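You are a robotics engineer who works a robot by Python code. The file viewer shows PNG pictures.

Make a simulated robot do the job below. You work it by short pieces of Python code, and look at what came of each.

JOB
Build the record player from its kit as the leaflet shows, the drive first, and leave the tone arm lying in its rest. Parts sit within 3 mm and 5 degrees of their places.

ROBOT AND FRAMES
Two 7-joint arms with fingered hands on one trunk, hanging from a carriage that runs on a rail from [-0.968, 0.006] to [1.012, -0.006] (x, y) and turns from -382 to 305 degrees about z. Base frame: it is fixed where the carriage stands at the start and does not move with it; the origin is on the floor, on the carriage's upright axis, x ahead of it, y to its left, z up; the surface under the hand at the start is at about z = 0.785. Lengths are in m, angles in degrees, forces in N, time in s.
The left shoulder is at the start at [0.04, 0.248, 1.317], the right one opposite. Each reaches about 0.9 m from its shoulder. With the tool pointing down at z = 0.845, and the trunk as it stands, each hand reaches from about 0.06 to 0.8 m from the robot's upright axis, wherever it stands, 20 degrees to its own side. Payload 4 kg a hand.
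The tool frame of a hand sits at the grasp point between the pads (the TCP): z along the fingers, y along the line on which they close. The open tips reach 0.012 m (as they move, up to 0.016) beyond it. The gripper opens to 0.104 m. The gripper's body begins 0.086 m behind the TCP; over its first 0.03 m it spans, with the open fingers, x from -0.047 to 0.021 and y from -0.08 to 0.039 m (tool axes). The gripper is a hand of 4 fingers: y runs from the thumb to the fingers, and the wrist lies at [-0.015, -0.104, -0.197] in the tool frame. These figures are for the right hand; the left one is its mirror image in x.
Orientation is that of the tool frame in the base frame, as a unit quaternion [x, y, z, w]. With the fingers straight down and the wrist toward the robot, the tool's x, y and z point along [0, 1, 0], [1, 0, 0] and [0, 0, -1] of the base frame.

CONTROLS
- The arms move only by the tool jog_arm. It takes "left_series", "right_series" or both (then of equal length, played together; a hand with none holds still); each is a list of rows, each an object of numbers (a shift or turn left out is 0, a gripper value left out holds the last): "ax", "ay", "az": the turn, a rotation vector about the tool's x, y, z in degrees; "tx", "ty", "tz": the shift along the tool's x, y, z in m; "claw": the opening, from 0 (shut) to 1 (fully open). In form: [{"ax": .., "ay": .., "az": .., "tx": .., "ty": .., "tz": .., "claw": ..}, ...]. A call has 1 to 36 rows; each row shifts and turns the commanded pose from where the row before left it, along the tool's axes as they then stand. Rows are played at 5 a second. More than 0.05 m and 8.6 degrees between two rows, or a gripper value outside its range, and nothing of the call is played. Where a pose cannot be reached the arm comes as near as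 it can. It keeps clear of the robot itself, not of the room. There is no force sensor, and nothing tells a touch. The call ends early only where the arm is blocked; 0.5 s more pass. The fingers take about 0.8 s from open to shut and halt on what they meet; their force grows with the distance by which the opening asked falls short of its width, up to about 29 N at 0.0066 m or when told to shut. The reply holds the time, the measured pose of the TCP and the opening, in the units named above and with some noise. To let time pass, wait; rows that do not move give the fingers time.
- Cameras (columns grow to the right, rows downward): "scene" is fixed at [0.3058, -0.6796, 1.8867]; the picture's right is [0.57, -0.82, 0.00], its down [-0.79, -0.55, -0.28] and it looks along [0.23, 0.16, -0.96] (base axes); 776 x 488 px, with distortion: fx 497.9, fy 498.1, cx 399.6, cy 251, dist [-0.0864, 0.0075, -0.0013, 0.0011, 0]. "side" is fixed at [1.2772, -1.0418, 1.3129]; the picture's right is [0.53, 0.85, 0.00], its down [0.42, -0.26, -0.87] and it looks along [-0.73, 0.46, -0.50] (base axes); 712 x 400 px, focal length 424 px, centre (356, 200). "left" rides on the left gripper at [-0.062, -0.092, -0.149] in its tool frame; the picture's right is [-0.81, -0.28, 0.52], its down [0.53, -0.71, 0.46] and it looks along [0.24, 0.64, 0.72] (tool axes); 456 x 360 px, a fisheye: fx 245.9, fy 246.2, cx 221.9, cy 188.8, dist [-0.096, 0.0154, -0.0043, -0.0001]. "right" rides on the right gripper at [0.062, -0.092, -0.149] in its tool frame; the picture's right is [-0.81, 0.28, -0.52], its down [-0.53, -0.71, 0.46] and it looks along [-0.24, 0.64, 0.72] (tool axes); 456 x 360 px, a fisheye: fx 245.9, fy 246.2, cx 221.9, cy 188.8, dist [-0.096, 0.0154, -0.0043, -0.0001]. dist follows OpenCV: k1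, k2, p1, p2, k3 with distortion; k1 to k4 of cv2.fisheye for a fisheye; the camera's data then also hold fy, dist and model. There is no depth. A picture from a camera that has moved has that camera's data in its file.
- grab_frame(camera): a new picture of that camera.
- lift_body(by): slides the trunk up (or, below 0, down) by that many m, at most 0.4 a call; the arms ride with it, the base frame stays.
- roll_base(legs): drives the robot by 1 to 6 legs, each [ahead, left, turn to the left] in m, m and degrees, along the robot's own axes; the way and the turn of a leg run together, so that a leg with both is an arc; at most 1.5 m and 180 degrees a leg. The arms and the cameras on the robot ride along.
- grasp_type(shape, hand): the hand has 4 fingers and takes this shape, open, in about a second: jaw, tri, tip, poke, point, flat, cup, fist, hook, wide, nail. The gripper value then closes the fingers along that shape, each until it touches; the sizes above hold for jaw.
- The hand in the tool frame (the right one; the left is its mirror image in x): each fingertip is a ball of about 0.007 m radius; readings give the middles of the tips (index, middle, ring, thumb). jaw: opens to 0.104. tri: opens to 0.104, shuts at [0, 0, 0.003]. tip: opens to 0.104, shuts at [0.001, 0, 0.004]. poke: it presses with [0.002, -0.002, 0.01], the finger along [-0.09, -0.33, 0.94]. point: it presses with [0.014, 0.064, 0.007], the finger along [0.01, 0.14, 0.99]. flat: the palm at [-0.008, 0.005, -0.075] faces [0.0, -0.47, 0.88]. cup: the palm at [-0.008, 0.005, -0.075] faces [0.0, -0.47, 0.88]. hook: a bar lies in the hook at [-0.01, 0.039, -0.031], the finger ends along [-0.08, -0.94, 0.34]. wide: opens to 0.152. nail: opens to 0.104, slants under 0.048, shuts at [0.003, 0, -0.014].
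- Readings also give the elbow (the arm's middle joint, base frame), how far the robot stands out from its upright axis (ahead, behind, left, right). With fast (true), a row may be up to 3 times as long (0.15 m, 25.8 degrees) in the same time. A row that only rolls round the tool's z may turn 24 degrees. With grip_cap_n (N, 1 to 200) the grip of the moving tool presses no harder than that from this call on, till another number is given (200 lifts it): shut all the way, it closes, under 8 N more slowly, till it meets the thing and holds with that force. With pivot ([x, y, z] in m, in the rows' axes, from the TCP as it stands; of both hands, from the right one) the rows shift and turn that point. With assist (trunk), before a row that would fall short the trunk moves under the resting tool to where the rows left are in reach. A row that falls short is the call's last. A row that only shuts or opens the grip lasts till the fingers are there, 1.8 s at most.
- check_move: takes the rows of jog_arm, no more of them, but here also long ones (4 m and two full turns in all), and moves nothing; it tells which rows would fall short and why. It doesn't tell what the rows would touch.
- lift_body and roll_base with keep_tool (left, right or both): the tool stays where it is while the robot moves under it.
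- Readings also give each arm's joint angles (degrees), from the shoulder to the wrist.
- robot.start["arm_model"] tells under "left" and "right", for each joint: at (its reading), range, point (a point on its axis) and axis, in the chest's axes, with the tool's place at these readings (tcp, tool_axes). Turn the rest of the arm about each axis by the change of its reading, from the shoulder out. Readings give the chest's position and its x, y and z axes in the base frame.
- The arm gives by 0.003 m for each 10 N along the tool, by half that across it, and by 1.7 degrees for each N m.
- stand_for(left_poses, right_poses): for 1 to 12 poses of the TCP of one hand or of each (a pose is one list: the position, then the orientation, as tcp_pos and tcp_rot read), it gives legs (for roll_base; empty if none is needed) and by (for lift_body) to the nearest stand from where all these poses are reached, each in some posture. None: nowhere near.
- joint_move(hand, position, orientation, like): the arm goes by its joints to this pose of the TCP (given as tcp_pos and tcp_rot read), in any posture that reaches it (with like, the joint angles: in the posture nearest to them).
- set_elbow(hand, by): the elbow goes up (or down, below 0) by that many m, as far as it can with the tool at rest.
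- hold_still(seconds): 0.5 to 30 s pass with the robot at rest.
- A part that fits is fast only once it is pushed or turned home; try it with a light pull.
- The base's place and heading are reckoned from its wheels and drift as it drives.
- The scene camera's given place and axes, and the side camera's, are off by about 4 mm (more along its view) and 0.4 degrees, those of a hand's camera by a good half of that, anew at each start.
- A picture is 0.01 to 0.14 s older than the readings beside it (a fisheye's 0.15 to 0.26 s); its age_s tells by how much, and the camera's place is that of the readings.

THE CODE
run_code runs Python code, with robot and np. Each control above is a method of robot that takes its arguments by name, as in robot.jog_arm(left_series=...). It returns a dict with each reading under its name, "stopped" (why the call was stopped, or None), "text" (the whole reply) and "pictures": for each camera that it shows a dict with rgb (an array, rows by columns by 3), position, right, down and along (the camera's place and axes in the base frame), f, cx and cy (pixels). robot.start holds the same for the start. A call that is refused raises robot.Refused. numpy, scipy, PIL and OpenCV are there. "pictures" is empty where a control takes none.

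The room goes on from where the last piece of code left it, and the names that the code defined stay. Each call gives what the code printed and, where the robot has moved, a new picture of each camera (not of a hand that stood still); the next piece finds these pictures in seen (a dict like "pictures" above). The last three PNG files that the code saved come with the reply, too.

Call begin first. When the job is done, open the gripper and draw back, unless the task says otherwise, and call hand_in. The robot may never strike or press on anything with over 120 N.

Request:
begin()

```text
The code runs in /workdir/runs/start0.
clock: 0.0
left_tcp_pos: [0.46, -0.0056, 1.0888]
left_tcp_rot: [0.707, 0.707, 0.0, 0.0]
left_width: 0.1036
left_shape: jaw
left_fingertips: [[-0.0057, 0.0573, 0.0034], [0.011, 0.0588, 0.0036], [0.0281, 0.0609, -0.0004], [0.0001, -0.0591, 0.0022]]
left_joint angles: [33.1, 4.0, -45.5, 119.0, 0.0, -113.4, 45.7]
left_elbow: [0.2336, 0.2477, 1.0566]
right_tcp_pos: [0.3636, -0.4638, 1.1014]
right_tcp_rot: [0.707, 0.707, 0.0, 0.0]
right_width: 0.1035
right_shape: jaw
right_fingertips: [[0.0056, 0.0574, 0.0023], [-0.0111, 0.0592, 0.0038], [-0.0276, 0.0591, -0.0007], [0.0001, -0.0591, 0.0023]]
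right_joint angles: [6.3, 144.4, -44.3, 134.6, 30.5, -0.2, 95.1]
right_elbow: [0.0344, -0.4534, 1.5686]
trunk travel left (down, up): [-0.439, 0.324]
robot x, y, heading: [-0.0002, 0.001, 0.3]
stands out: [0.536, 0.094, 0.328, 0.544]
chest position: [-0.0012, 0.0011, 1.3171]
chest axes: [[1.0, 0.0, 0.0], [0.0, 1.0, 0.0], [0.0, 0.0, 1.0]]
at 0 s; pictures: scene, right, left, side
```

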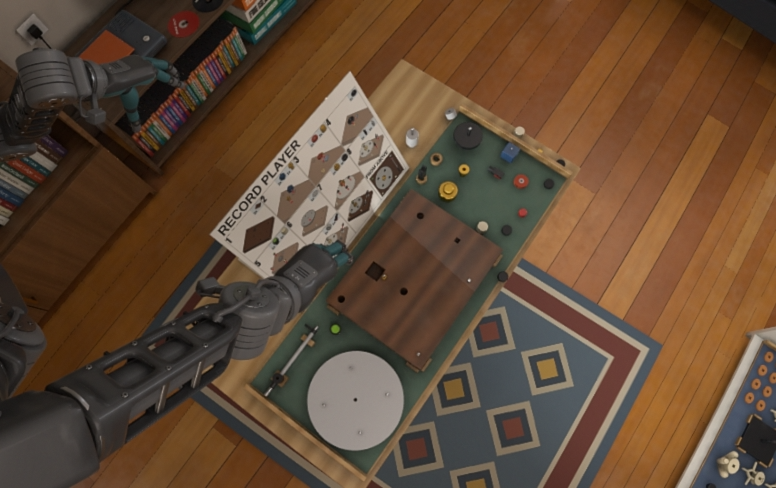

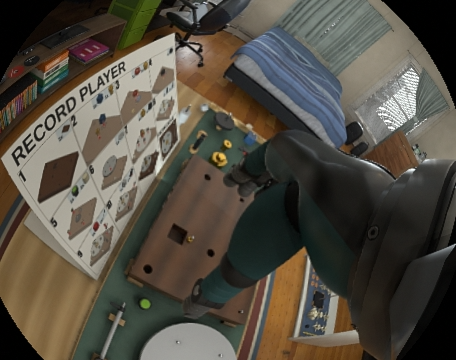

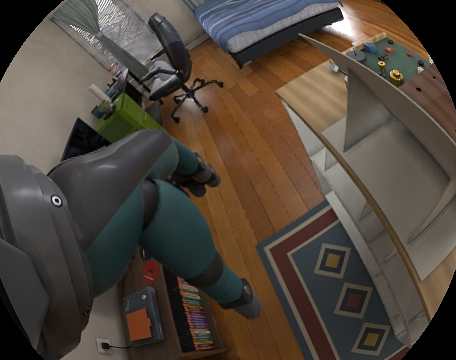

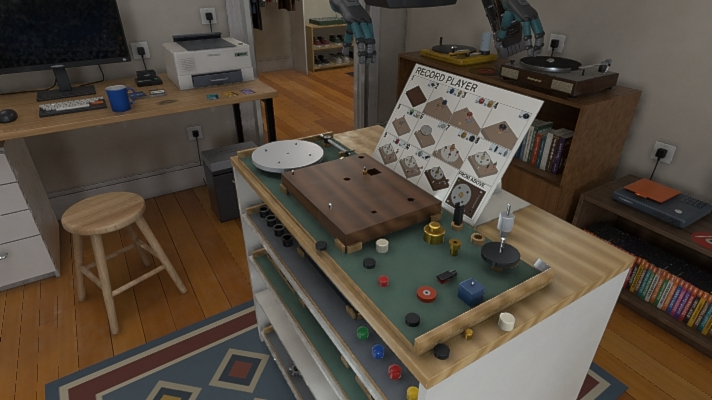

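```python
import numpy as np, cv2, json, os
from PIL import Image
st=robot.start
print(st.keys())
for k,v in st['pictures'].items():
    print(k,{a:(b if a!='rgb' else b.shape) for a,b in v.items()})
print(st['arm_model'])
print(st['text'] if 'text' in st else '')
print(os.getcwd(), os.listdir('.'))
def crop(rgb,x0,y0,x1,y1,s,name):
    im=Image.fromarray(rgb[y0:y1,x0:x1]).resize((int((x1-x0)*s),int((y1-y0)*s)),Image.BICUBIC); im.save(name)
P=st['pictures']
crop(P['scene']['rgb'],200,50,600,488,3,'a.png')
crop(P['side']['rgb'],220,50,640,400,3,'b.png')
crop(P['right']['rgb'],0,20,300,360,4,'c.png')
```

```text
dict_keys(['stopped', 'text', 'clock', 'left_tcp_pos', 'left_tcp_rot', 'left_width', 'left_shape', 'left_fingertips', 'left_joint angles', 'left_elbow', 'right_tcp_pos', 'right_tcp_rot', 'right_width', 'right_shape', 'right_fingertips', 'right_joint angles', 'right_elbow', 'trunk travel left (down, up)', 'robot x, y, heading', 'stands out', 'chest position', 'chest axes', 'pictures', 'arm_model'])
scene {'position': array([ 0.3058, -0.6796,  1.8867]), 'right': array([ 0.5723, -0.8201,  0.    ]), 'down': array([-0.787 , -0.5492, -0.281 ]), 'along': array([ 0.2304,  0.1608, -0.9597]), 'f': 497.9, 'cx': 399.6, 'cy': 251.0, 'fy': 498.1, 'dist': array([-0.0864,  0.0075, -0.0013,  0.0011,  0.    ]), 'model': 'radial', 'age_s': 0.024, 'rgb': (488, 776, 3)}
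right {'position': array([ 0.2711, -0.4031,  1.2495]), 'right': array([ 0.2747, -0.8108,  0.5169]), 'down': array([-0.7122, -0.5328, -0.4571]), 'along': array([ 0.646 , -0.2425, -0.7238]), 'f': 245.9, 'cx': 221.9, 'cy': 188.8, 'fy': 246.2, 'dist': array([-0.096 ,  0.0154, -0.0043, -0.0001]), 'model': 'fisheye', 'age_s': 0.209, 'rgb': (360, 456, 3)}
left {'position': array([ 0.3676, -0.0665,  1.2372]), 'right': array([-0.2752, -0.8096, -0.5185]), 'down': array([-0.7128,  0.5337, -0.4551]), 'along': array([ 0.6452,  0.2443, -0.7239]), 'f': 245.9, 'cx': 221.9, 'cy': 188.8, 'fy': 246.2, 'dist': array([-0.096 ,  0.0154, -0.0043, -0.0001]), 'model': 'fisheye', 'age_s': 0.197, 'rgb': (360, 456, 3)}
side {'position': array([ 1.2772, -1.0418,  1.3129]), 'right': array([0.533 , 0.8461, 0.    ]), 'down': array([ 0.4192, -0.2641, -0.8687]), 'along': array([-0.735 ,  0.463 , -0.4954]), 'f': 424.4, 'cx': 356.0, 'cy': 200.0, 'age_s': 0.033, 'rgb': (400, 712, 3)}
{'left': {'at': [33.06, 4.0, -45.53, 119.03, -0.02, -113.43, 45.66], 'range': [[-66.0, 170.0], [-23.0, 147.0], [-147.0, 147.0], [2.0, 144.0], [-164.0, 164.0], [-115.0, 115.0], [-172.0, 172.0]], 'point': [[0.04, 0.1765, 0.0], [0.04, 0.2483, 0.0], [0.093, 0.2551, -0.0814], [0.2355, 0.249, -0.2608], [0.29, 0.1664, -0.1991], [0.3552, 0.0095, -0.0309], [0.3883, 0.0095, -0.0748]], 'axis': [[0.0, -1.0, 0.0], [0.8381, 0.0, 0.5456], [-0.5442, -0.0697, 0.836], [-0.5715, -0.6988, -0.4303], [-0.2729, 0.6563, -0.7034], [-0.5711, -0.6989, -0.4305], [-0.6018, -0.0002, 0.7987]], 'slides': [False, False, False, False, False, False, False], 'tcp': [0.4597, -0.0054, -0.2282], 'tool_axes': [[-0.0001, 1.0, 0.0001], [1.0, 0.0001, 0.0], [0.0, 0.0001, -1.0]]}, 'right': {'at': [6.34, 144.38, -44.32, 134.57, 30.47, -0.23, 95.09], 'range': [[-66.0, 170.0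], [-23.0, 147.0], [-147.0, 147.0], [2.0, 144.0], [-164.0, 164.0], [-115.0, 115.0], [-172.0, 172.0]], 'point': [[0.04, -0.1765, 0.0], [0.04, -0.2483, 0.0], [0.0313, -0.305, 0.0787], [0.0341, -0.4547, 0.2522], [0.1161, -0.4793, 0.173], [0.2599, -0.4783, -0.0179], [0.293, -0.4783, -0.0619]], 'axis': [[0.0, -1.0, 0.0], [-0.9939, 0.0, -0.1105], [-0.0898, -0.5824, 0.8079], [0.6484, 0.5816, 0.4913], [0.6016, 0.0041, -0.7988], [0.7955, 0.0887, 0.5995], [0.6019, 0.0001, -0.7986]], 'slides': [False, False, False, False, False, False, False], 'tcp': [0.3644, -0.4633, -0.2152], 'tool_axes': [[-0.0001, 1.0, 0.0], [1.0, 0.0001, 0.0], [0.0, 0.0, -1.0]]}}
clock: 0.0
left_tcp_pos: [0.46, -0.0056, 1.0888]
left_tcp_rot: [0.707, 0.707, 0.0, 0.0]
left_width: 0.1036
left_shape: jaw
left_fingertips: [[-0.0057, 0.0573, 0.0034], [0.011, 0.0588, 0.0036], [0.0281, 0.0609, -0.0004], [0.0001, -0.0591, 0.0022]]
left_joint angles: [33.1, 4.0, -45.5, 119.0, 0.0, -113.4, 45.7]
left_elbow: [0.2336, 0.2477, 1.0566]
right_tcp_pos: [0.3636, -0.4638, 1.1014]
right_tcp_rot: [0.707, 0.707, 0.0, 0.0]
right_width: 0.1035
right_shape: jaw
right_fingertips: [[0.0056, 0.0574, 0.0023], [-0.0111, 0.0592, 0.0038], [-0.0276, 0.0591, -0.0007], [0.0001, -0.0591, 0.0023]]
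right_joint angles: [6.3, 144.4, -44.3, 134.6, 30.5, -0.2, 95.1]
right_elbow: [0.0344, -0.4534, 1.5686]
trunk travel left (down, up): [-0.439, 0.324]
robot x, y, heading: [-0.0002, 0.001, 0.3]
stands out: [0.536, 0.094, 0.328, 0.544]
chest position: [-0.0012, 0.0011, 1.3171]
chest axes: [[1.0, 0.0, 0.0], [0.0, 1.0, 0.0], [0.0, 0.0, 1.0]]
/workdir/runs/start0 ['now.json', '.link', '.new', '.mark', '.shown', 'printed.txt', 'pics']
at 0 s; pictures: a.png, b.png, c.png
```

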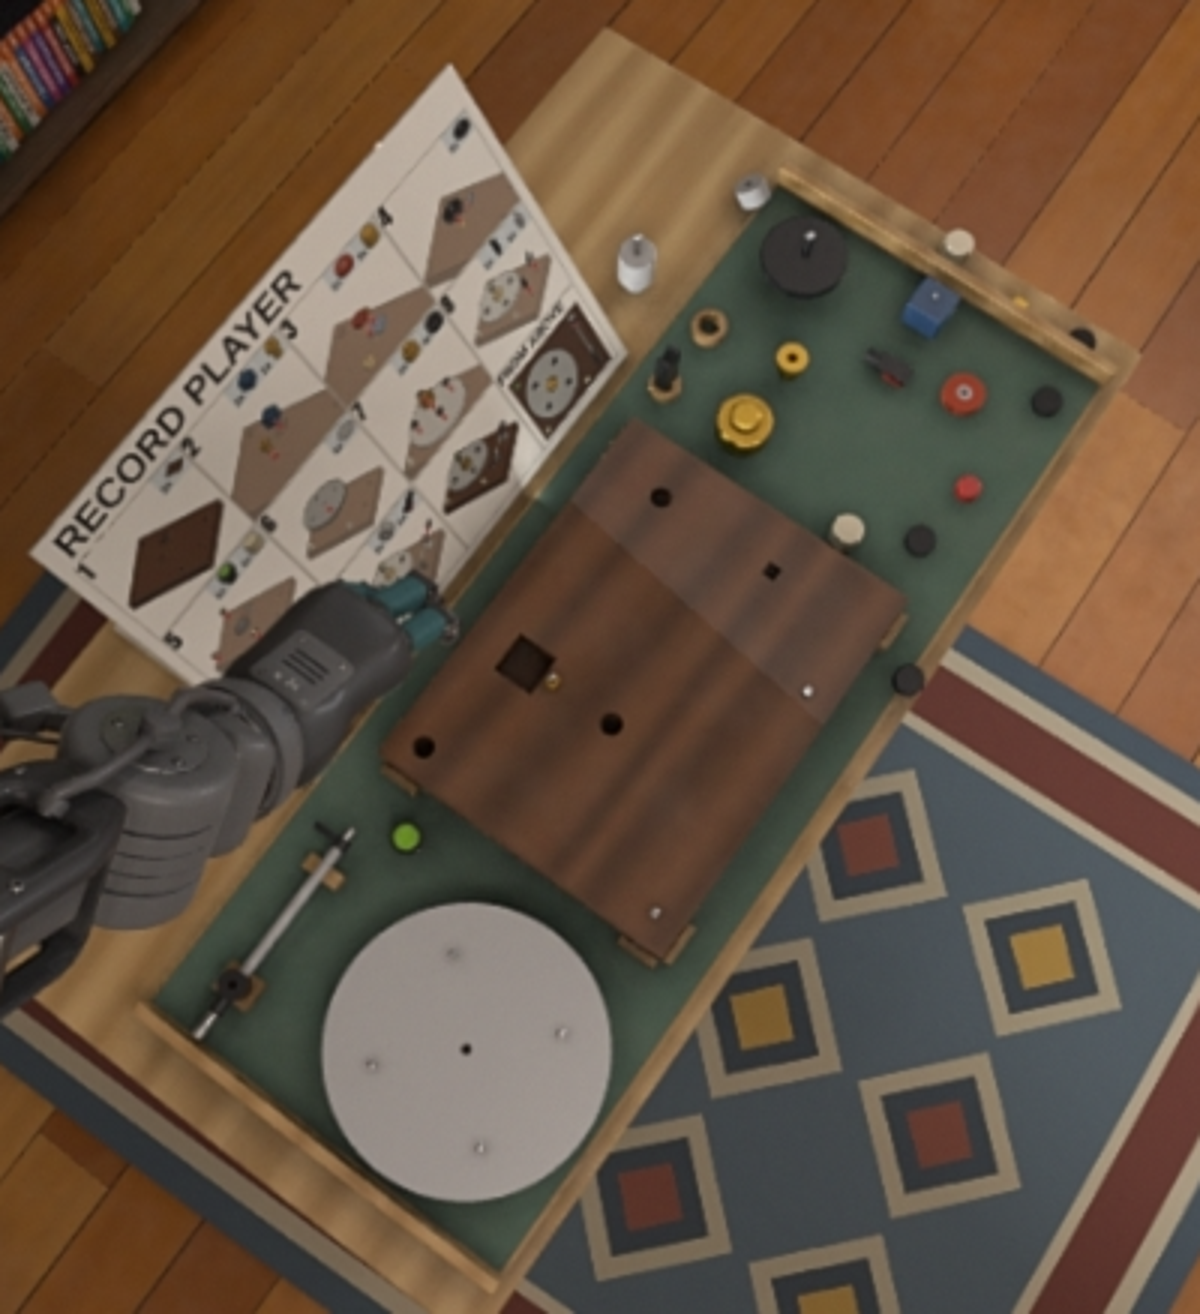

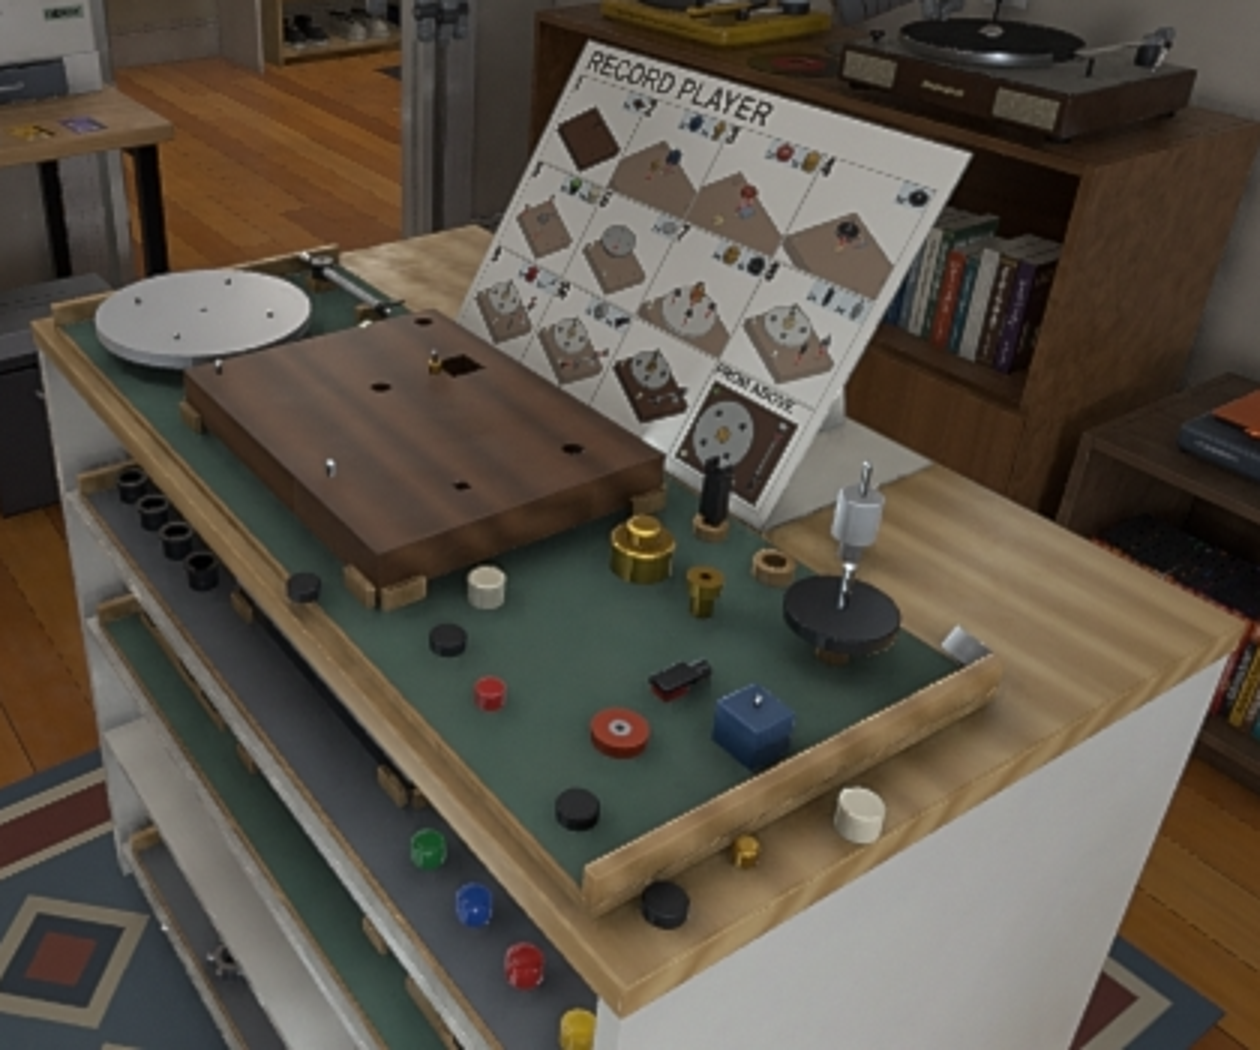

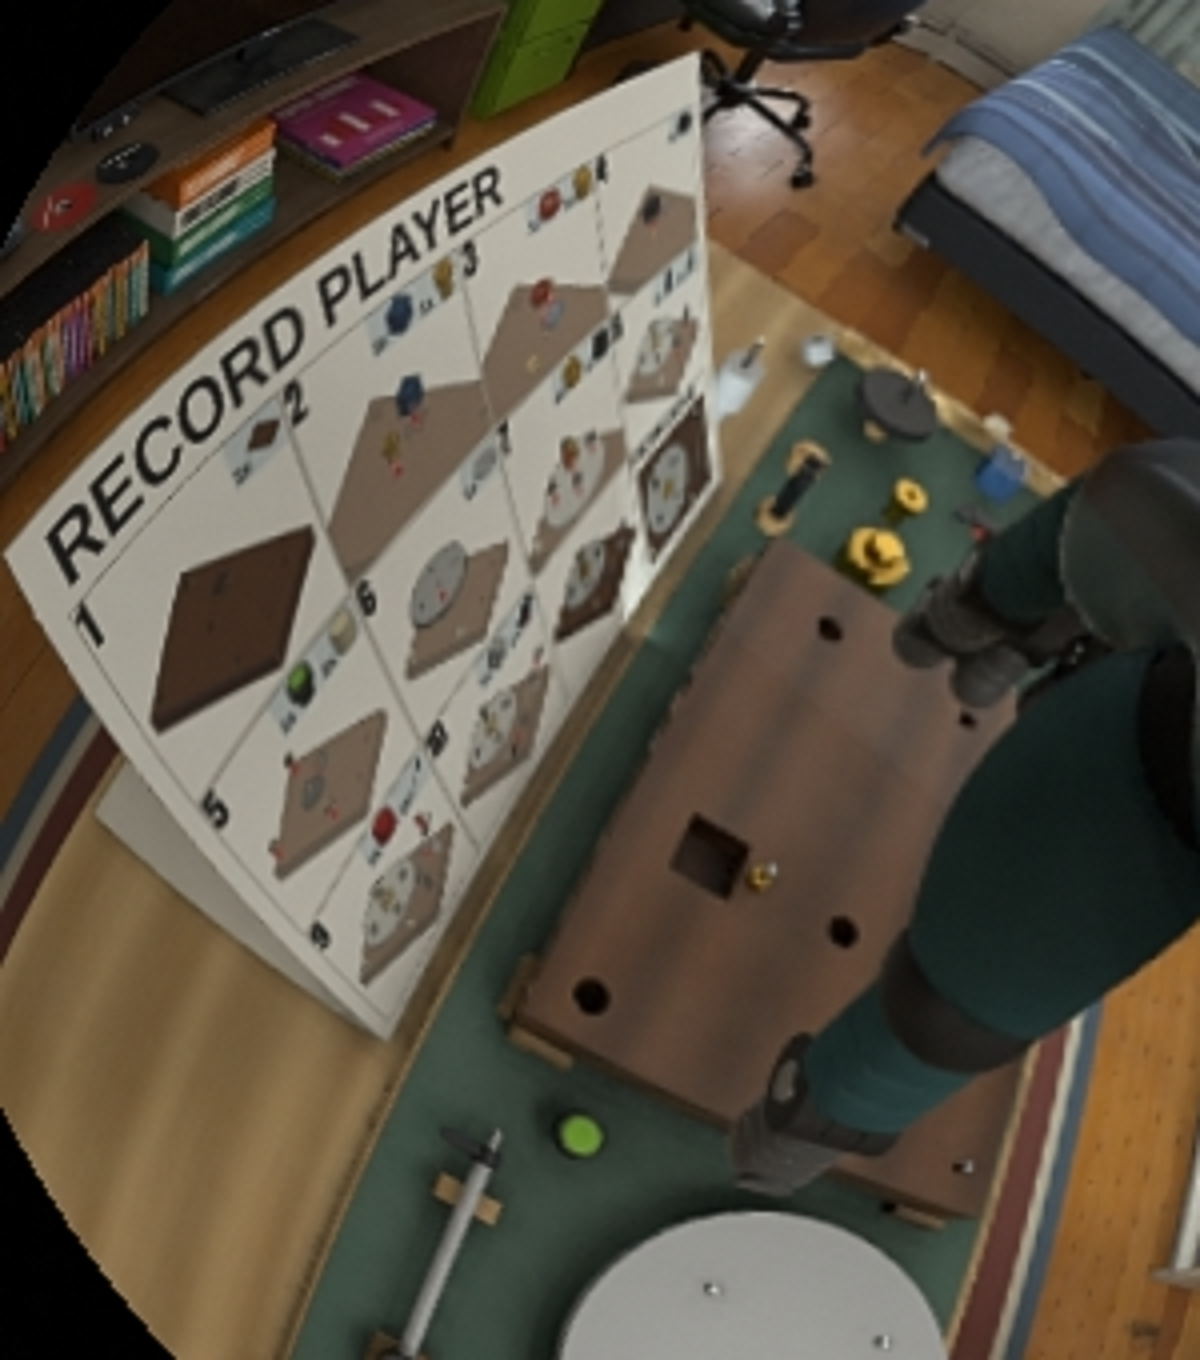

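```python
lib = r'''
import numpy as np, cv2, time, pickle, os
from PIL import Image, ImageDraw
from scipy.spatial.transform import Rotation as Rot
np.set_printoptions(precision=4,suppress=True,linewidth=160)
def camR(c):
    R=np.array([c['right'],c['down'],c['along']],float)
    u,s,vt=np.linalg.svd(R); return u@vt
def proj(c,X):
    X=np.asarray(X,float); sh=X.shape[:-1]; X=X.reshape(-1,3)
    p=(X-np.asarray(c['position']))@camR(c).T
    fx=c['f']; fy=c.get('fy',fx); m=c.get('model',None)
    if m=='fisheye':
        r=np.hypot(p[:,0],p[:,1]); th=np.arctan2(r,p[:,2]); k=c['dist']
        td=th*(1+k[0]*th**2+k[1]*th**4+k[2]*th**6+k[3]*th**8)
        s=td/np.maximum(r,1e-12); x=p[:,0]*s; y=p[:,1]*s
    else:
        x=p[:,0]/p[:,2]; y=p[:,1]/p[:,2]
        if m=='radial':
            k1,k2,p1,p2,k3=c['dist']; r2=x*x+y*y; d=1+k1*r2+k2*r2**2+k3*r2**3
            x,y=x*d+2*p1*x*y+p2*(r2+2*x*x), y*d+p1*(r2+2*y*y)+2*p2*x*y
    return np.stack([fx*x+c['cx'],fy*y+c['cy']],-1).reshape(sh+(2,))
def ray(c,uv):
    uv=np.asarray(uv,float); sh=uv.shape[:-1]; uv=uv.reshape(-1,2)
    fx=c['f']; fy=c.get('fy',fx); m=c.get('model',None)
    x=(uv[:,0]-c['cx'])/fx; y=(uv[:,1]-c['cy'])/fy
    if m=='fisheye':
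        td=np.hypot(x,y); th=td.copy(); k=c['dist']
        for i in range(20):
            f=th*(1+k[0]*th**2+k[1]*th**4+k[2]*th**6+k[3]*th**8)-td
            df=1+3*k[0]*th**2+5*k[1]*th**4+7*k[2]*th**6+9*k[3]*th**8
            th=th-f/df
        s=np.sin(th)/np.maximum(td,1e-12); d=np.stack([x*s,y*s,np.cos(th)],-1)
    else:
        if m=='radial':
            k1,k2,p1,p2,k3=c['dist']; x0,y0=x.copy(),y.copy()
            for i in range(20):
                r2=x*x+y*y; dd=1+k1*r2+k2*r2**2+k3*r2**3
                x,y=(x0-2*p1*x*y-p2*(r2+2*x*x))/dd,(y0-p1*(r2+2*y*y)-2*p2*x*y)/dd
        d=np.stack([x,y,np.ones_like(x)],-1); d/=np.linalg.norm(d,axis=1,keepdims=True)
    return (d@camR(c)).reshape(sh+(3,))
def onz(c,uv,z):
    d=ray(c,uv); o=np.asarray(c['position']); t=(z-o[2])/d[...,2]
    return o+d*t[...,None]
def tri(obs):
    A=np.zeros((3,3)); b=np.zeros(3)
    for c,uv in obs:
        d=ray(c,uv); M=np.eye(3)-np.outer(d,d); A+=M; b+=M@np.asarray(c['position'])
    X=np.linalg.solve(A,b)
    return X,[np.round(proj(c,X)-np.asarray(uv),1) for c,uv in obs]
def crop(rgb,x0,y0,x1,y1,s,name=None,gain=1.0):
    a=np.clip(rgb[y0:y1,x0:x1].astype(float)*gain,0,255).astype(np.uint8)
    im=Image.fromarray(a).resize((int((x1-x0)*s),int((y1-y0)*s)),Image.BICUBIC)
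    if name: im.save(name)
    return im
def warp(c,O,U,V,w,h,res):
    # picture of the plane O+u*U+v*V ; res m per px ; O is top-left
    uu,vv=np.meshgrid((np.arange(w))*res,(np.arange(h))*res)
    X=np.asarray(O)+uu[...,None]*np.asarray(U)+vv[...,None]*np.asarray(V)
    p=proj(c,X).astype(np.float32)
    return cv2.remap(c['rgb'],p[...,0],p[...,1],cv2.INTER_CUBIC)
'''
open('lib.py','w').write(lib); exec(lib)
S=P['scene'];D=P['side'];Rc=P['right']
def a2(u,v): return (200+(u+.5)/3-.5,50+(v+.5)/3-.5)
def b2(u,v): return (220+(u+.5)/3-.5,50+(v+.5)/3-.5)
def c2(u,v): return ((u+.5)/4-.5,20+(v+.5)/4-.5)
pts={'leafTL':[(S,a2(30,552)),(D,b2(588,41)),(Rc,c2(3,553))],
'leafTR':[(S,a2(450,65)),(D,b2(972,153)),(Rc,c2(699,52))],
'leafBR':[(S,a2(627,353)),(D,b2(760,522)),(Rc,c2(720,480))],
'hole_c':[(S,a2(611,724)),(D,b2(380,387)),(Rc,c2(843,932))],
'hole_tl':[(S,a2(424,747)),(D,b2(423,321)),(Rc,c2(591,996))],
'hole_tr':[(S,a2(660,497)),(D,b2(572,448)),(Rc,c2(829,628))],
'sq':[(S,a2(772,571)),(D,b2(461,486)),(Rc,c2(967,720))],
'platter':[(S,a2(466,1049)),(D,b2(204,310))],
'red_idler':[(S,a2(964,393)),(D,b2(619,727))],
'redbtn':[(S,a2(968,488)),(D,b2(490,686))],
'tablecorner':[(S,a2(1139,355)),(D,b2(622,990))],
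'tablecorner2':[(S,a2(609,29)),(D,b2(1245,622))],
}
for k,v in pts.items(): print(k,*tri(v))
```

```text
leafTL [ 0.3307 -0.2466  1.0543] [array([-1.4,  4. ]), array([0.3, 0.6]), array([ 2.3, -7. ])]
leafTR [ 0.7497 -0.2466  1.0515] [array([-1.1,  1.3]), array([0.1, 1.5]), array([ 1.4, -1.5])]
leafBR [ 0.745  -0.3963  0.7971] [array([-1.1,  2.3]), array([0.8, 0.8]), array([ 1.1, -1.6])]
hole_c [ 0.482  -0.565   0.8435] [array([-0.5,  2.9]), array([1.3, 0.3]), array([ 1. , -1.8])]
hole_tl [ 0.3916 -0.4656  0.8451] [array([-0.9,  3.1]), array([1. , 0.1]), array([ 1.3, -2.3])]
hole_tr [ 0.6445 -0.4961  0.8432] [array([-0.6,  2.4]), array([1.2, 0.4]), array([ 1. , -1.3])]
sq [ 0.6444 -0.5959  0.8423] [array([-0.5,  2.4]), array([1.4, 0.4]), array([ 0.9, -1.1])]
platter [ 0.2458 -0.6136  0.8376] [array([1.2, 1.9]), array([ 1.6, -0.2])]
red_idler [ 0.8688 -0.6378  0.8101] [array([0.5, 1.1]), array([ 1.6, -0.4])]
redbtn [ 0.8012 -0.6814  0.8118] [array([0.5, 1. ]), array([ 1.4, -0.3])]
tablecorner [ 0.9931 -0.7383  0.7873] [array([0.6, 1.3]), array([ 2.4, -0.5])]
tablecorner2 [ 0.9988 -0.2058  0.7938] [array([0.1, 0.6]), array([ 0.8, -0.3])]
at 0 s; pictures: none, as the robot has not moved
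```

```python
lib2 = r'''
R0=np.array([[0,1,0],[1,0,0],[0,0,-1.]])
def Rz(d): return Rot.from_euler('z',d,degrees=True).as_matrix()
def Rx(d): return Rot.from_euler('x',d,degrees=True).as_matrix()
def Ry(d): return Rot.from_euler('y',d,degrees=True).as_matrix()
def Rd(yaw): return Rz(yaw)@R0
def q2R(q): return Rot.from_quat(q).as_matrix()
def R2q(R): return [float(x) for x in Rot.from_matrix(R).as_quat()]
def meas(r,h='right'): return np.array(r[h+'_tcp_pos'],float),q2R(r[h+'_tcp_rot'])
def mkrows(p0,Ra,p1,Rb,step=0.04,astep=8.0,claw=None,nmin=1):
    dv=Rot.from_matrix(Ra.T@Rb).as_rotvec(); ang=np.degrees(np.linalg.norm(dv))
    n=int(max(nmin,np.ceil(np.linalg.norm(p1-p0)/step-1e-9),np.ceil(ang/astep-1e-9)))
    rows=[]
    for i in range(n):
        Ri=Ra@Rot.from_rotvec(dv*i/n).as_matrix()
        t=Ri.T@(p1-p0)/n; a=np.degrees(dv/n)
        row=dict(tx=float(t[0]),ty=float(t[1]),tz=float(t[2]),ax=float(a[0]),ay=float(a[1]),az=float(a[2]))
        if claw is not None: row['claw']=float(claw)
        rows.append(row)
    return rows
def fk(q,h='right',chest=None,axes=None):
    m=robot.start['arm_model'][h]
    T=np.eye(4); pts=[]
    for i in range(7):
        a=np.array(m['axis'][i]); p=np.array(m['point'][i]); Ri=Rot.from_rotvec(a/np.linalg.norm(a)*np.radians(q[i]-m['at'][i])).as_matrix()
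        pts.append(T[:3,:3]@p+T[:3,3])
        Ti=np.eye(4); Ti[:3,:3]=Ri; Ti[:3,3]=p-Ri@p; T=T@Ti
    p=T[:3,:3]@np.array(m['tcp'])+T[:3,3]; R=T[:3,:3]@np.array(m['tool_axes']).T
    if chest is not None:
        A=np.array(axes).T; p=A@p+chest; R=A@R; pts=[A@x+chest for x in pts]
    return p,R,np.array(pts)
'''
open('lib2.py','w').write(lib2); exec(lib2)
r=robot.grab_frame(camera='right'); print(r['text']); print(r.keys())
for i in range(4):
    r=robot.hold_still(seconds=0.5); print(r['right_tcp_pos'],r['right_tcp_rot'],r['right_width'],r['clock'])
p0,Ra=meas(r)
for yaw in (30,60,90):
  for p in ([0.45,-0.5,1.0],[0.6,-0.5,1.0]):
    rows=mkrows(p0,Ra,np.array(p),Rd(yaw))
    c=robot.check_move(right_series=rows); print(yaw,p,c['text'])
```

```text
taken
dict_keys(['stopped', 'text', 'taken', 'pictures'])
[0.3635, -0.4638, 1.1013] [0.707, 0.707, 0.0, 0.0] 0.1035 0.5
[0.3636, -0.4638, 1.1014] [0.707, 0.707, 0.0, 0.0] 0.1035 1.0
[0.3636, -0.4638, 1.1014] [0.707, 0.707, 0.0, 0.0] 0.1035 1.5
[0.3636, -0.4638, 1.1014] [0.707, 0.707, 0.0, 0.0] 0.1035 2.0
30 [0.45, -0.5, 1.0] every row is in reach
right fingertips at the last pose, as now bent (base frame): [[0.498, -0.465, 0.998], [0.507, -0.479, 0.997], [0.516, -0.494, 1.001], [0.4, -0.529, 0.999]]
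30 [0.6, -0.5, 1.0] every row is in reach
right fingertips at the last pose, as now bent (base frame): [[0.648, -0.465, 0.997], [0.657, -0.479, 0.996], [0.666, -0.494, 1.0], [0.55, -0.529, 0.998]]
60 [0.45, -0.5, 1.0] every row is in reach
right fingertips at the last pose, as now bent (base frame): [[0.475, -0.446, 0.997], [0.49, -0.454, 0.996], [0.504, -0.462, 1.0], [0.421, -0.551, 0.998]]
60 [0.6, -0.5, 1.0] every row is in reach
right fingertips at the last pose, as now bent (base frame): [[0.625, -0.446, 0.997], [0.64, -0.454, 0.996], [0.655, -0.462, 1.0], [0.571, -0.55, 0.998]]
90 [0.45, -0.5, 1.0] every row is in reach
right fingertips at the last pose, as now bent (base frame): [[0.445, -0.441, 0.998], [0.462, -0.44, 0.997], [0.479, -0.44, 1.001], [0.451, -0.558, 0.999]]
90 [0.6, -0.5, 1.0] right hand would fall short: row 12 (row 12: the arm is stretched; short by 0.006 m and 2.0 degrees; the last pose is in reach with the trunk moved by -0.05 m; with assist the robot looks for a place from which the rows are in reach)
right fingertips at the last pose, as now bent (base frame): [[0.595, -0.441, 0.998], [0.612, -0.44, 0.997], [0.629, -0.44, 1.001], [0.601, -0.558, 0.999]]
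at 2 s; pictures: scene, side
```

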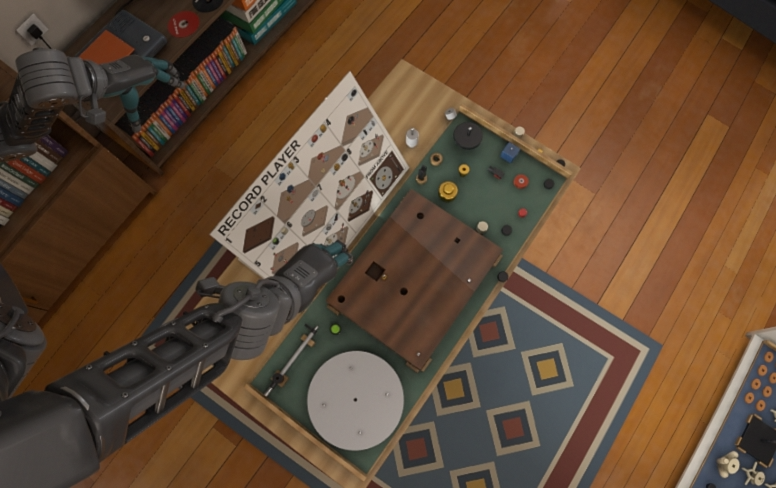

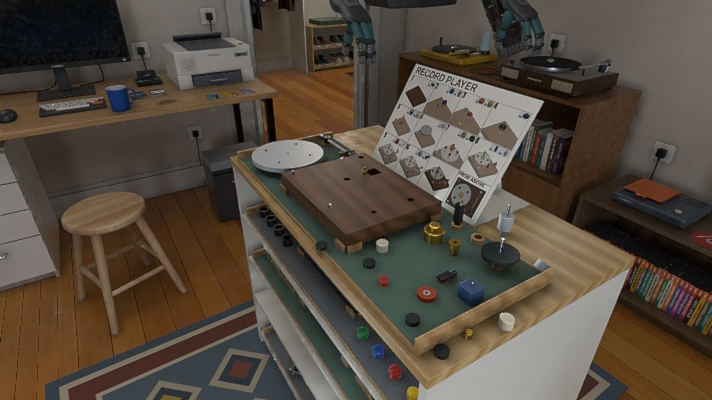

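```python
lib3 = r'''
CAMP={'right':np.array([0.062,-0.092,-0.149]),'left':np.array([-0.062,-0.092,-0.149])}
def note(r):
    global last
    if 'right_tcp_pos' in r: last=r
    return r
def sync(h='right'):
    CMD[h]=meas(last,h)
def status(h='right'):
    p,R=meas(last,h); pc,Rc_=CMD[h]
    print('t',last['clock'],'pos',p,'err mm',np.round((p-pc)*1000,1),'rot err',np.round(np.degrees(Rot.from_matrix(R@Rc_.T).as_rotvec()),2),'w',last[h+'_width'],'q',last[h+'_joint angles'],'chest',last['chest position'],'elb',last[h+'_elbow'],'STOP' if last['stopped'] else '',last['stopped'] or '')
def go(p=None,R=None,claw=None,step=0.04,astep=8.0,h='right',nmin=1,check=True,quiet=False,tail=0,**kw):
    p0,Ra=CMD[h]
    p=p0.copy() if p is None else np.array(p,float); R=Ra if R is None else R
    rows=mkrows(p0,Ra,p,R,step,astep,claw,nmin)+[dict(tx=0.0)]*tail
    for i in range(0,len(rows),36):
        ch=rows[i:i+36]
        if check:
            c=robot.check_move(**{h+'_series':ch})
            if 'every row is in reach' not in c['text']:
                raise RuntimeError('CHECK: '+c['text'])
        r=note(robot.jog_arm(**{h+'_series':ch},**kw))
        if r['stopped']:
            print('STOPPED',r['text']); sync(h); raise RuntimeError('stopped')
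        extra=[l for l in r['text'].split('\n') if not any(l.startswith(k) for k in ('clock','left_','right_','trunk travel','robot x','stands out','chest '))]
        if extra and not quiet: print(extra)
    CMD[h]=(p,R)
    if not quiet: status(h)
    return r
def rel(d,**kw):
    h=kw.get('h','right'); return go(CMD[h][0]+np.array(d,float),**kw)
def claw(v,h='right',cap=None,quiet=False):
    kw={} if cap is None else dict(grip_cap_n=cap)
    r=note(robot.jog_arm(**{h+'_series':[dict(claw=float(v))]},**kw))
    if not quiet: print('w',r[h+'_width'],'tips',r[h+'_fingertips'],r['stopped'] or '')
    return r
def snap(cam='right',n=1,tag=None):
    acc=None
    for i in range(n):
        c=robot.grab_frame(camera=cam)['pictures'][cam]
        acc=c['rgb'].astype(np.float32) if acc is None else acc+c['rgb']
    c=dict(c); c['rgb']=np.clip(acc/n+0.5,0,255).astype(np.uint8); c['cam']=cam
    c['read']={k:v for k,v in last.items() if k not in('pictures','text','arm_model')}
    if tag: FR[tag]=c
    return c
'''
open('lib3.py','w').write(lib3); exec(lib3)
FR={}; CMD={}; last=r
CMD['right']=(meas(r)[0],Rd(0)); CMD['left']=(meas(r,'left')[0],Rd(0))
LT=np.array([0.331,-0.2466,1.053]); LV=np.array([0,-0.504,-0.864]); LN=np.array([0,-0.864,0.504]); LU=np.array([1.,0,0])
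def ldist(p): return (np.asarray(p)-LT)@LN
go([0.45,-0.50,1.05],Rd(30))
print(ldist([0.5,-0.46,0.95]))
go([0.50,-0.46,0.95],Rd(55))
robot.hold_still(seconds=0.5)
c=snap('right',3,'L0')
print(c['position'],ldist(c['position']))
Image.fromarray(warp(c,LT-0.01*LU-0.01*LV,LU,LV,1467,1067,0.0003)).save('a.png')
```

```text
["right joints allow a turn about the tool's z of: [210.0, -360.0]"]
t 3.3 pos [ 0.4484 -0.5001  1.049 ] err mm [-1.6 -0.1 -1. ] rot err [-0.06 -0.1  -0.1 ] w 0.1037 q [-17.7, 130.2, -28.6, 105.1, 17.2, 24.4, 83.5] chest [-0.0013, 0.0011, 1.3171] elb [0.1278, -0.5039, 1.4974]  
0.13246560000000002
["right joints allow a turn about the tool's z of: [170.0, -30.0]"]
t 4.5 pos [ 0.4995 -0.4584  0.9485] err mm [-0.5  1.6 -1.5] rot err [0.14 0.07 0.09] w 0.1037 q [-55.0, 125.2, 3.0, 84.7, 9.4, 36.2, 71.3] chest [-0.0013, 0.001, 1.3172] elb [0.213, -0.5094, 1.3991]  
[ 0.3954 -0.499   1.0963] 0.23989680000000002
at 5 s; pictures: scene, right, side, a.png
```

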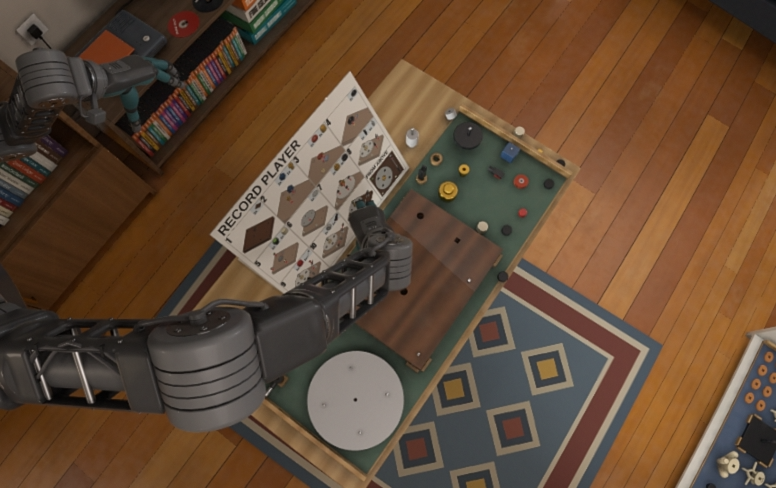

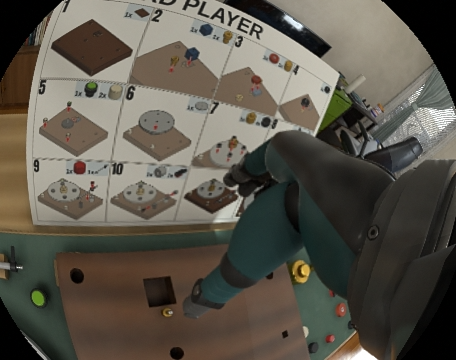

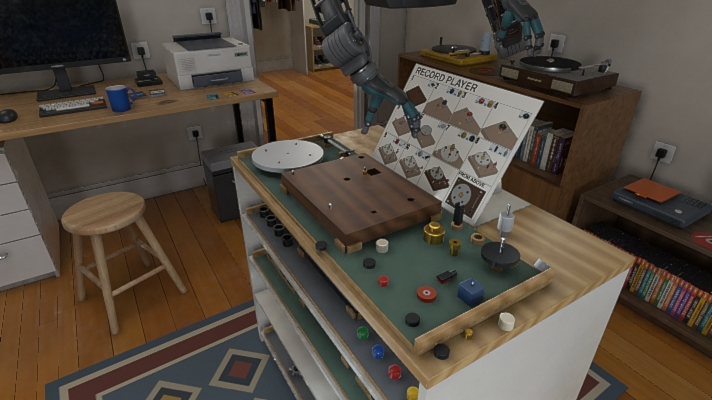

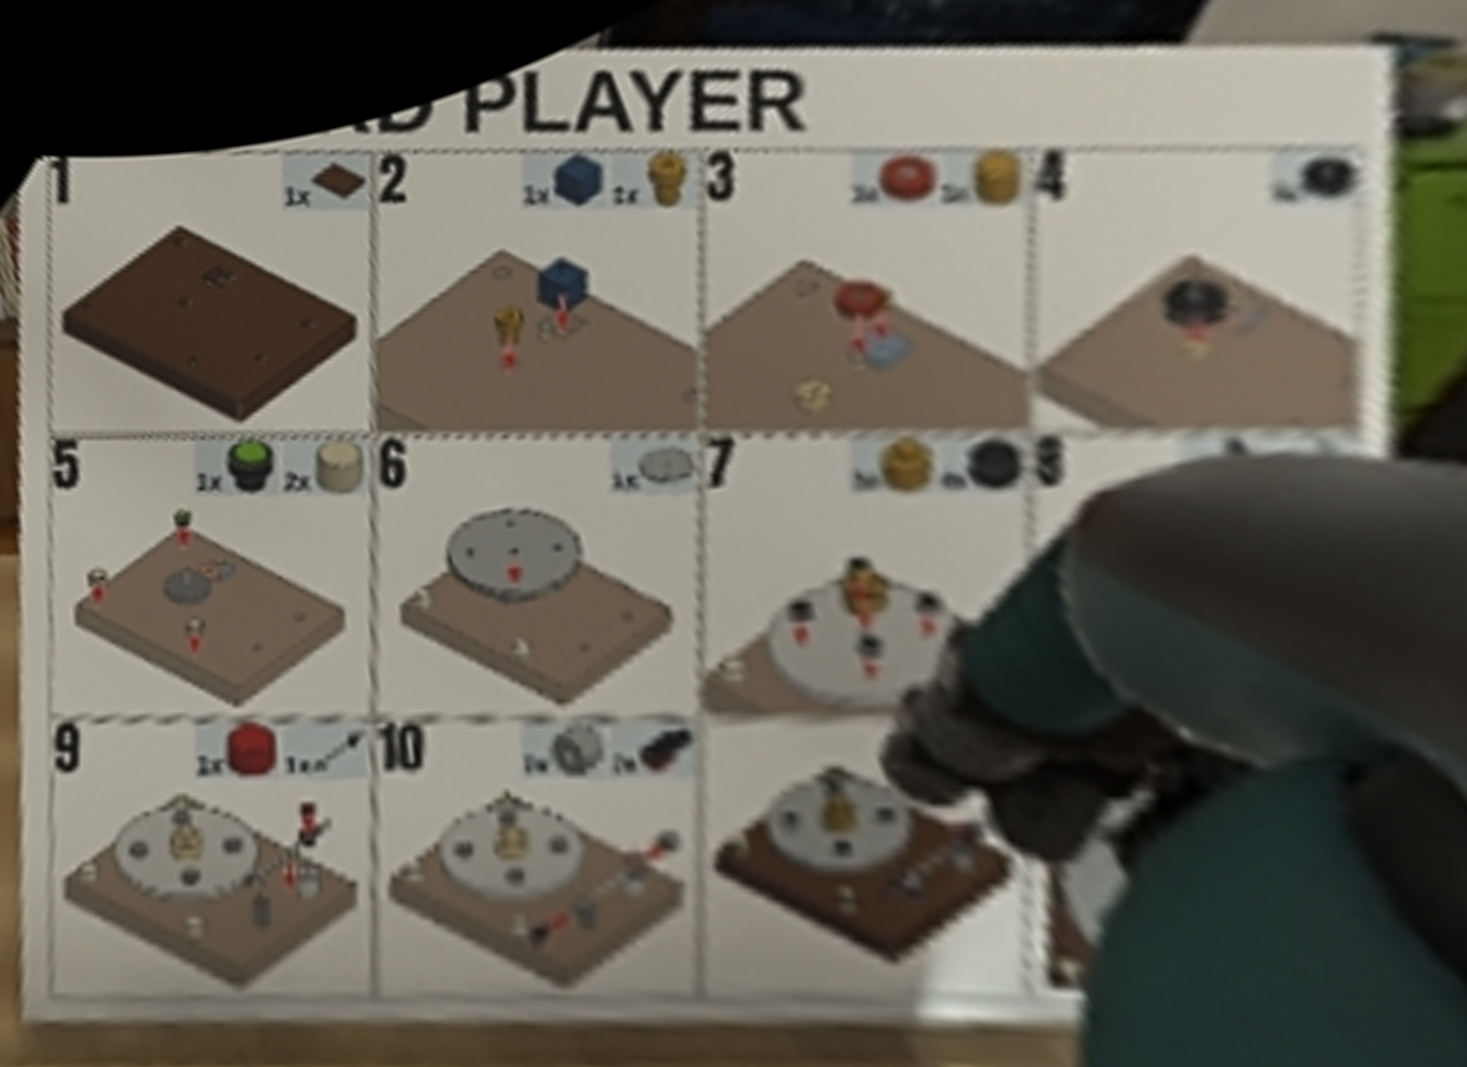

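```python
note(robot.hold_still(seconds=0.5)); status()
claw(0.05)
def leaf(c,u0,v0,u1,v1,res,name,gain=1.3):
    a=warp(c,LT+u0*LU+v0*LV,LU,LV,int((u1-u0)/res),int((v1-v0)/res),res)
    Image.fromarray(np.clip(a*gain,0,255).astype(np.uint8)).save(name)
print(ldist([0.52,-0.425,0.89]))
go([0.52,-0.425,0.89],Rd(45))
note(robot.hold_still(seconds=0.5)); status()
c=snap('right',3,'L1')
leaf(c,0,0.11,0.30,0.295,0.0002,'a.png')
leaf(c,0.05,0.03,0.33,0.13,0.0002,'b.png')
```

```text
t 5.5 pos [ 0.4992 -0.4584  0.9488] err mm [-0.8  1.6 -1.2] rot err [ 0.33 -0.1  -0.17] w 0.1037 q [-54.7, 125.1, 2.9, 84.9, 9.5, 36.0, 71.3] chest [-0.0012, 0.0011, 1.3171] elb [0.2106, -0.5122, 1.3993]  
w 0.0066 tips [[0.0058, 0.009, 0.0033], [-0.0111, 0.0098, 0.0029], [-0.0268, 0.0103, 0.0004], [-0.0005, -0.0094, 0.003]] 
0.07198560000000002
["right joints allow a turn about the tool's z of: [100.0, 0.0]"]
t 9.4 pos [ 0.52   -0.4255  0.89  ] err mm [ 0.  -0.5  0. ] rot err [-0.17  0.19  0.18] w 0.0062 q [-66.6, 136.0, 2.2, 84.0, 43.2, 27.8, 54.3] chest [0.0002, 0.0003, 1.3178] elb [0.2695, -0.4728, 1.3814]  
t 9.9 pos [ 0.5205 -0.4253  0.8903] err mm [ 0.5 -0.3  0.3] rot err [-0.17  0.19  0.18] w 0.0062 q [-66.6, 136.0, 2.3, 84.0, 43.1, 27.8, 54.4] chest [0.0004, 0.0002, 1.3178] elb [0.2695, -0.4728, 1.3814]
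at 10 s; pictures: scene, right, side, a.png, b.png
```

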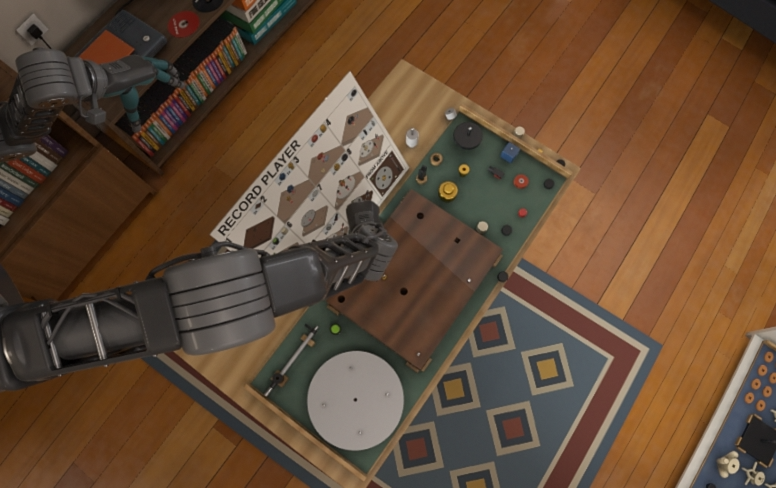

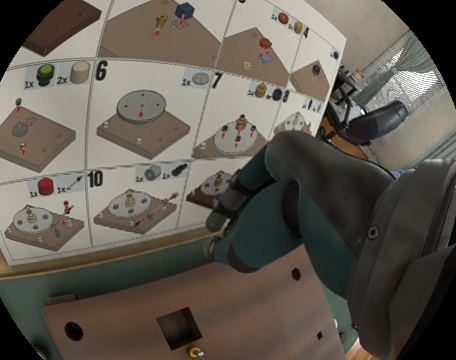

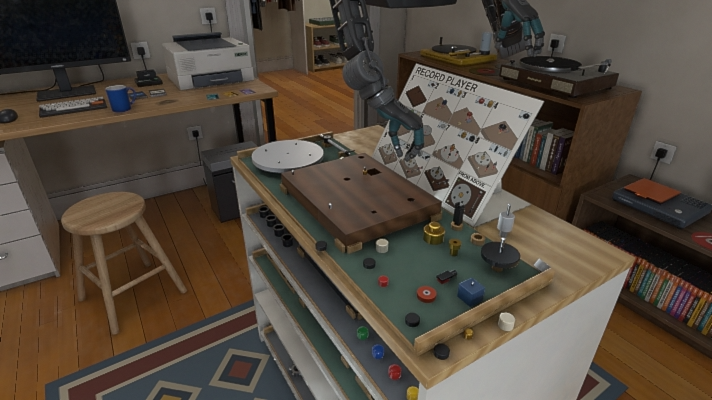

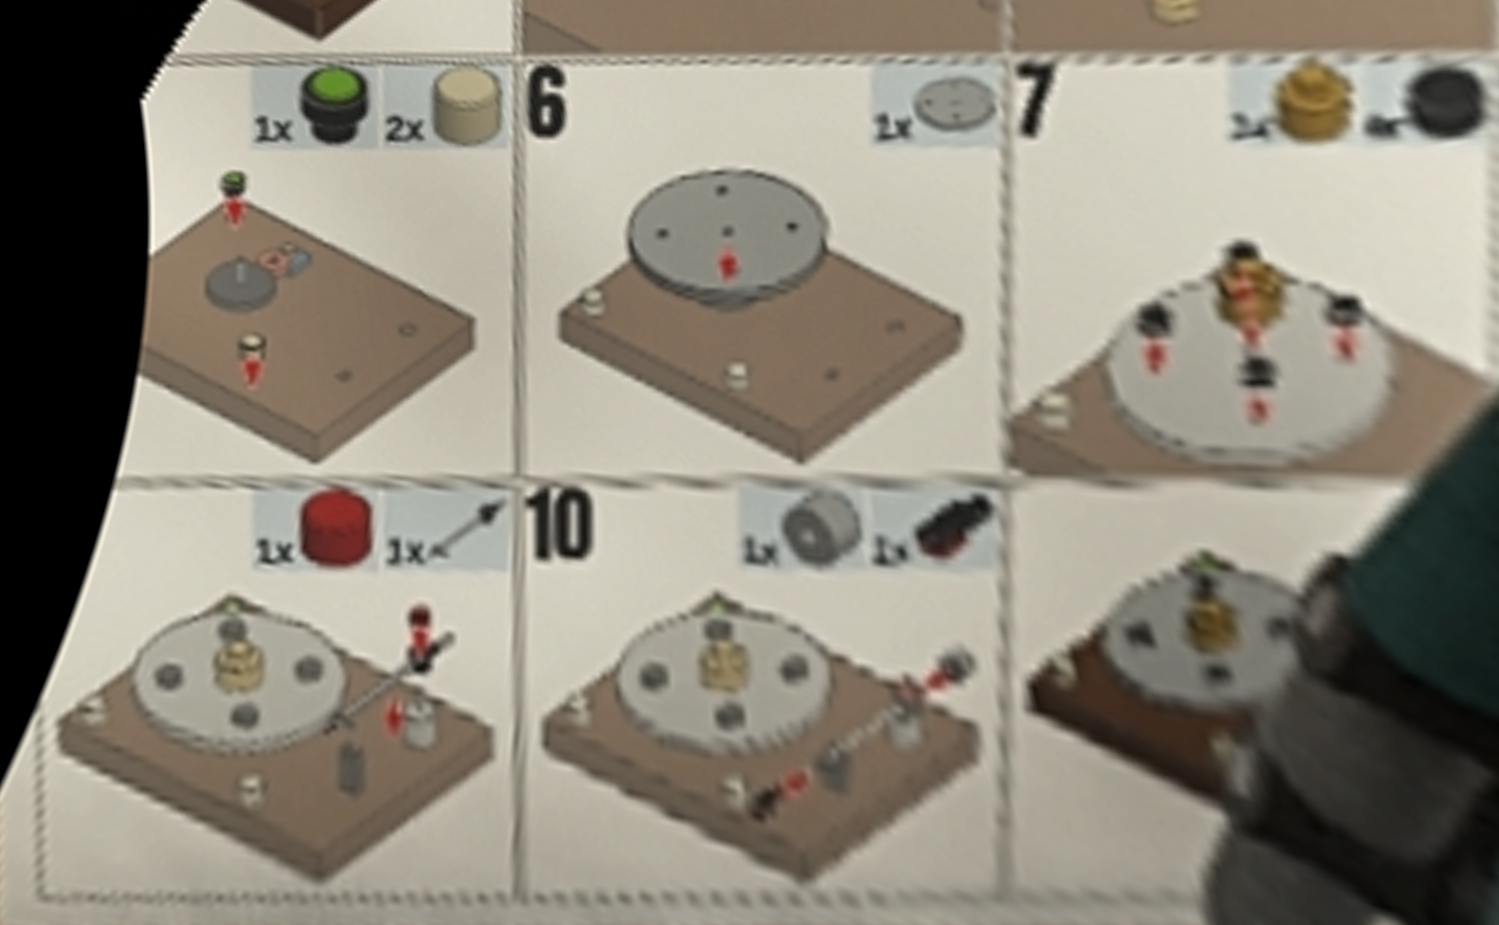

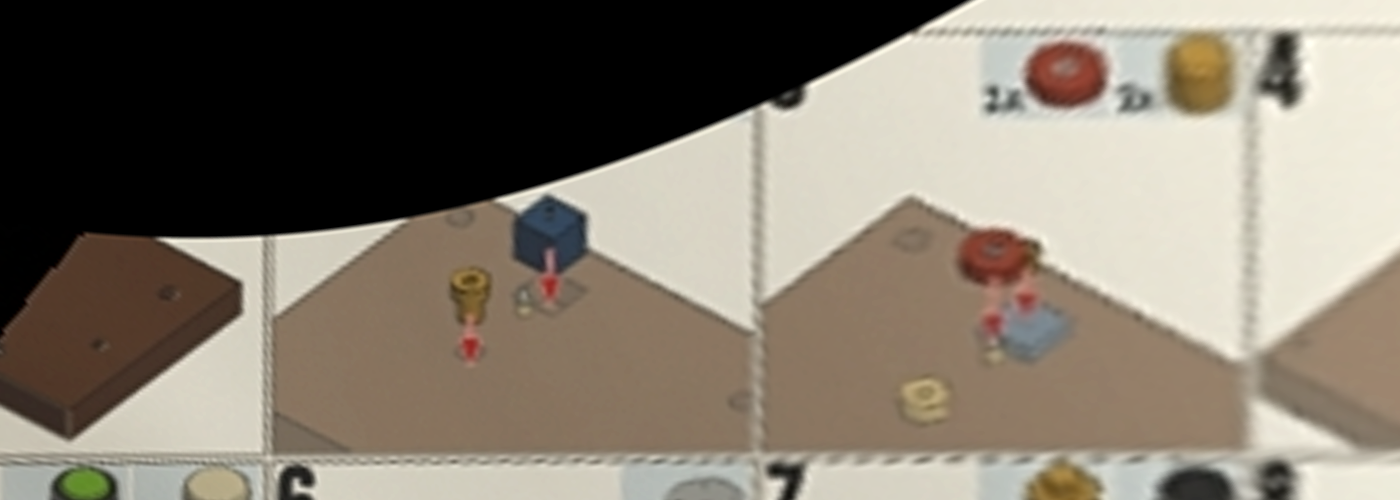

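```python
go([0.50,-0.50,0.96],Rd(40))
def roll(legs,**kw):
    before=last['robot x, y, heading']
    r=note(robot.roll_base(legs=legs,**kw)); 
    note(robot.hold_still(seconds=0.5))
    print(r['stopped'],before,'->',last['robot x, y, heading'],last['chest position'],last['chest axes'])
    sync('right'); sync('left'); print(last['right_tcp_pos'],last['right_tcp_rot'])
roll([[0.2,0,0]])
go([0.70,-0.43,0.93],Rd(45))
note(robot.hold_still(seconds=0.5)); status()
c=snap('right',3,'L2')
leaf(c,0.19,0.03,0.42,0.21,0.00017,'a.png')
```

```text
["right joints allow a turn about the tool's z of: [170.0, -40.0]"]
t 11.0 pos [ 0.5005 -0.4999  0.962 ] err mm [0.5 0.1 2. ] rot err [-0.15 -0.31  0.2 ] w 0.0062 q [-50.2, 132.7, -11.8, 86.4, 36.8, 33.6, 62.0] chest [0.0002, -0.0, 1.3178] elb [0.2243, -0.4905, 1.4332]  
None [-0.0002, 0.001, 0.3] -> [0.1978, -0.0019, -0.2] [0.2025, -0.0004, 1.3168] [[1.0, 0.0, 0.0], [0.0, 1.0, 0.0], [0.0, 0.0, 1.0]]
[0.7042, -0.5004, 0.9613] [0.42, 0.907, -0.001, 0.002]
["right joints allow a turn about the tool's z of: [150.0, -40.0]"]
t 14.2 pos [ 0.6984 -0.43    0.9296] err mm [-1.6  0.  -0.4] rot err [-0.19 -0.17 -0.39] w 0.0062 q [-54.2, 132.5, -3.8, 93.6, 37.1, 24.9, 57.3] chest [0.2025, -0.0004, 1.3168] elb [0.439, -0.4889, 1.4182]  
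t 14.7 pos [ 0.6984 -0.4303  0.9299] err mm [-1.6 -0.3 -0.1] rot err [-0.19 -0.17 -0.39] w 0.0062 q [-54.1, 132.4, -3.8, 93.5, 37.1, 25.0, 57.4] chest [0.2025, -0.0005, 1.3168] elb [0.439, -0.4889, 1.4182]
at 15 s; pictures: scene, right, left, side, a.png
```

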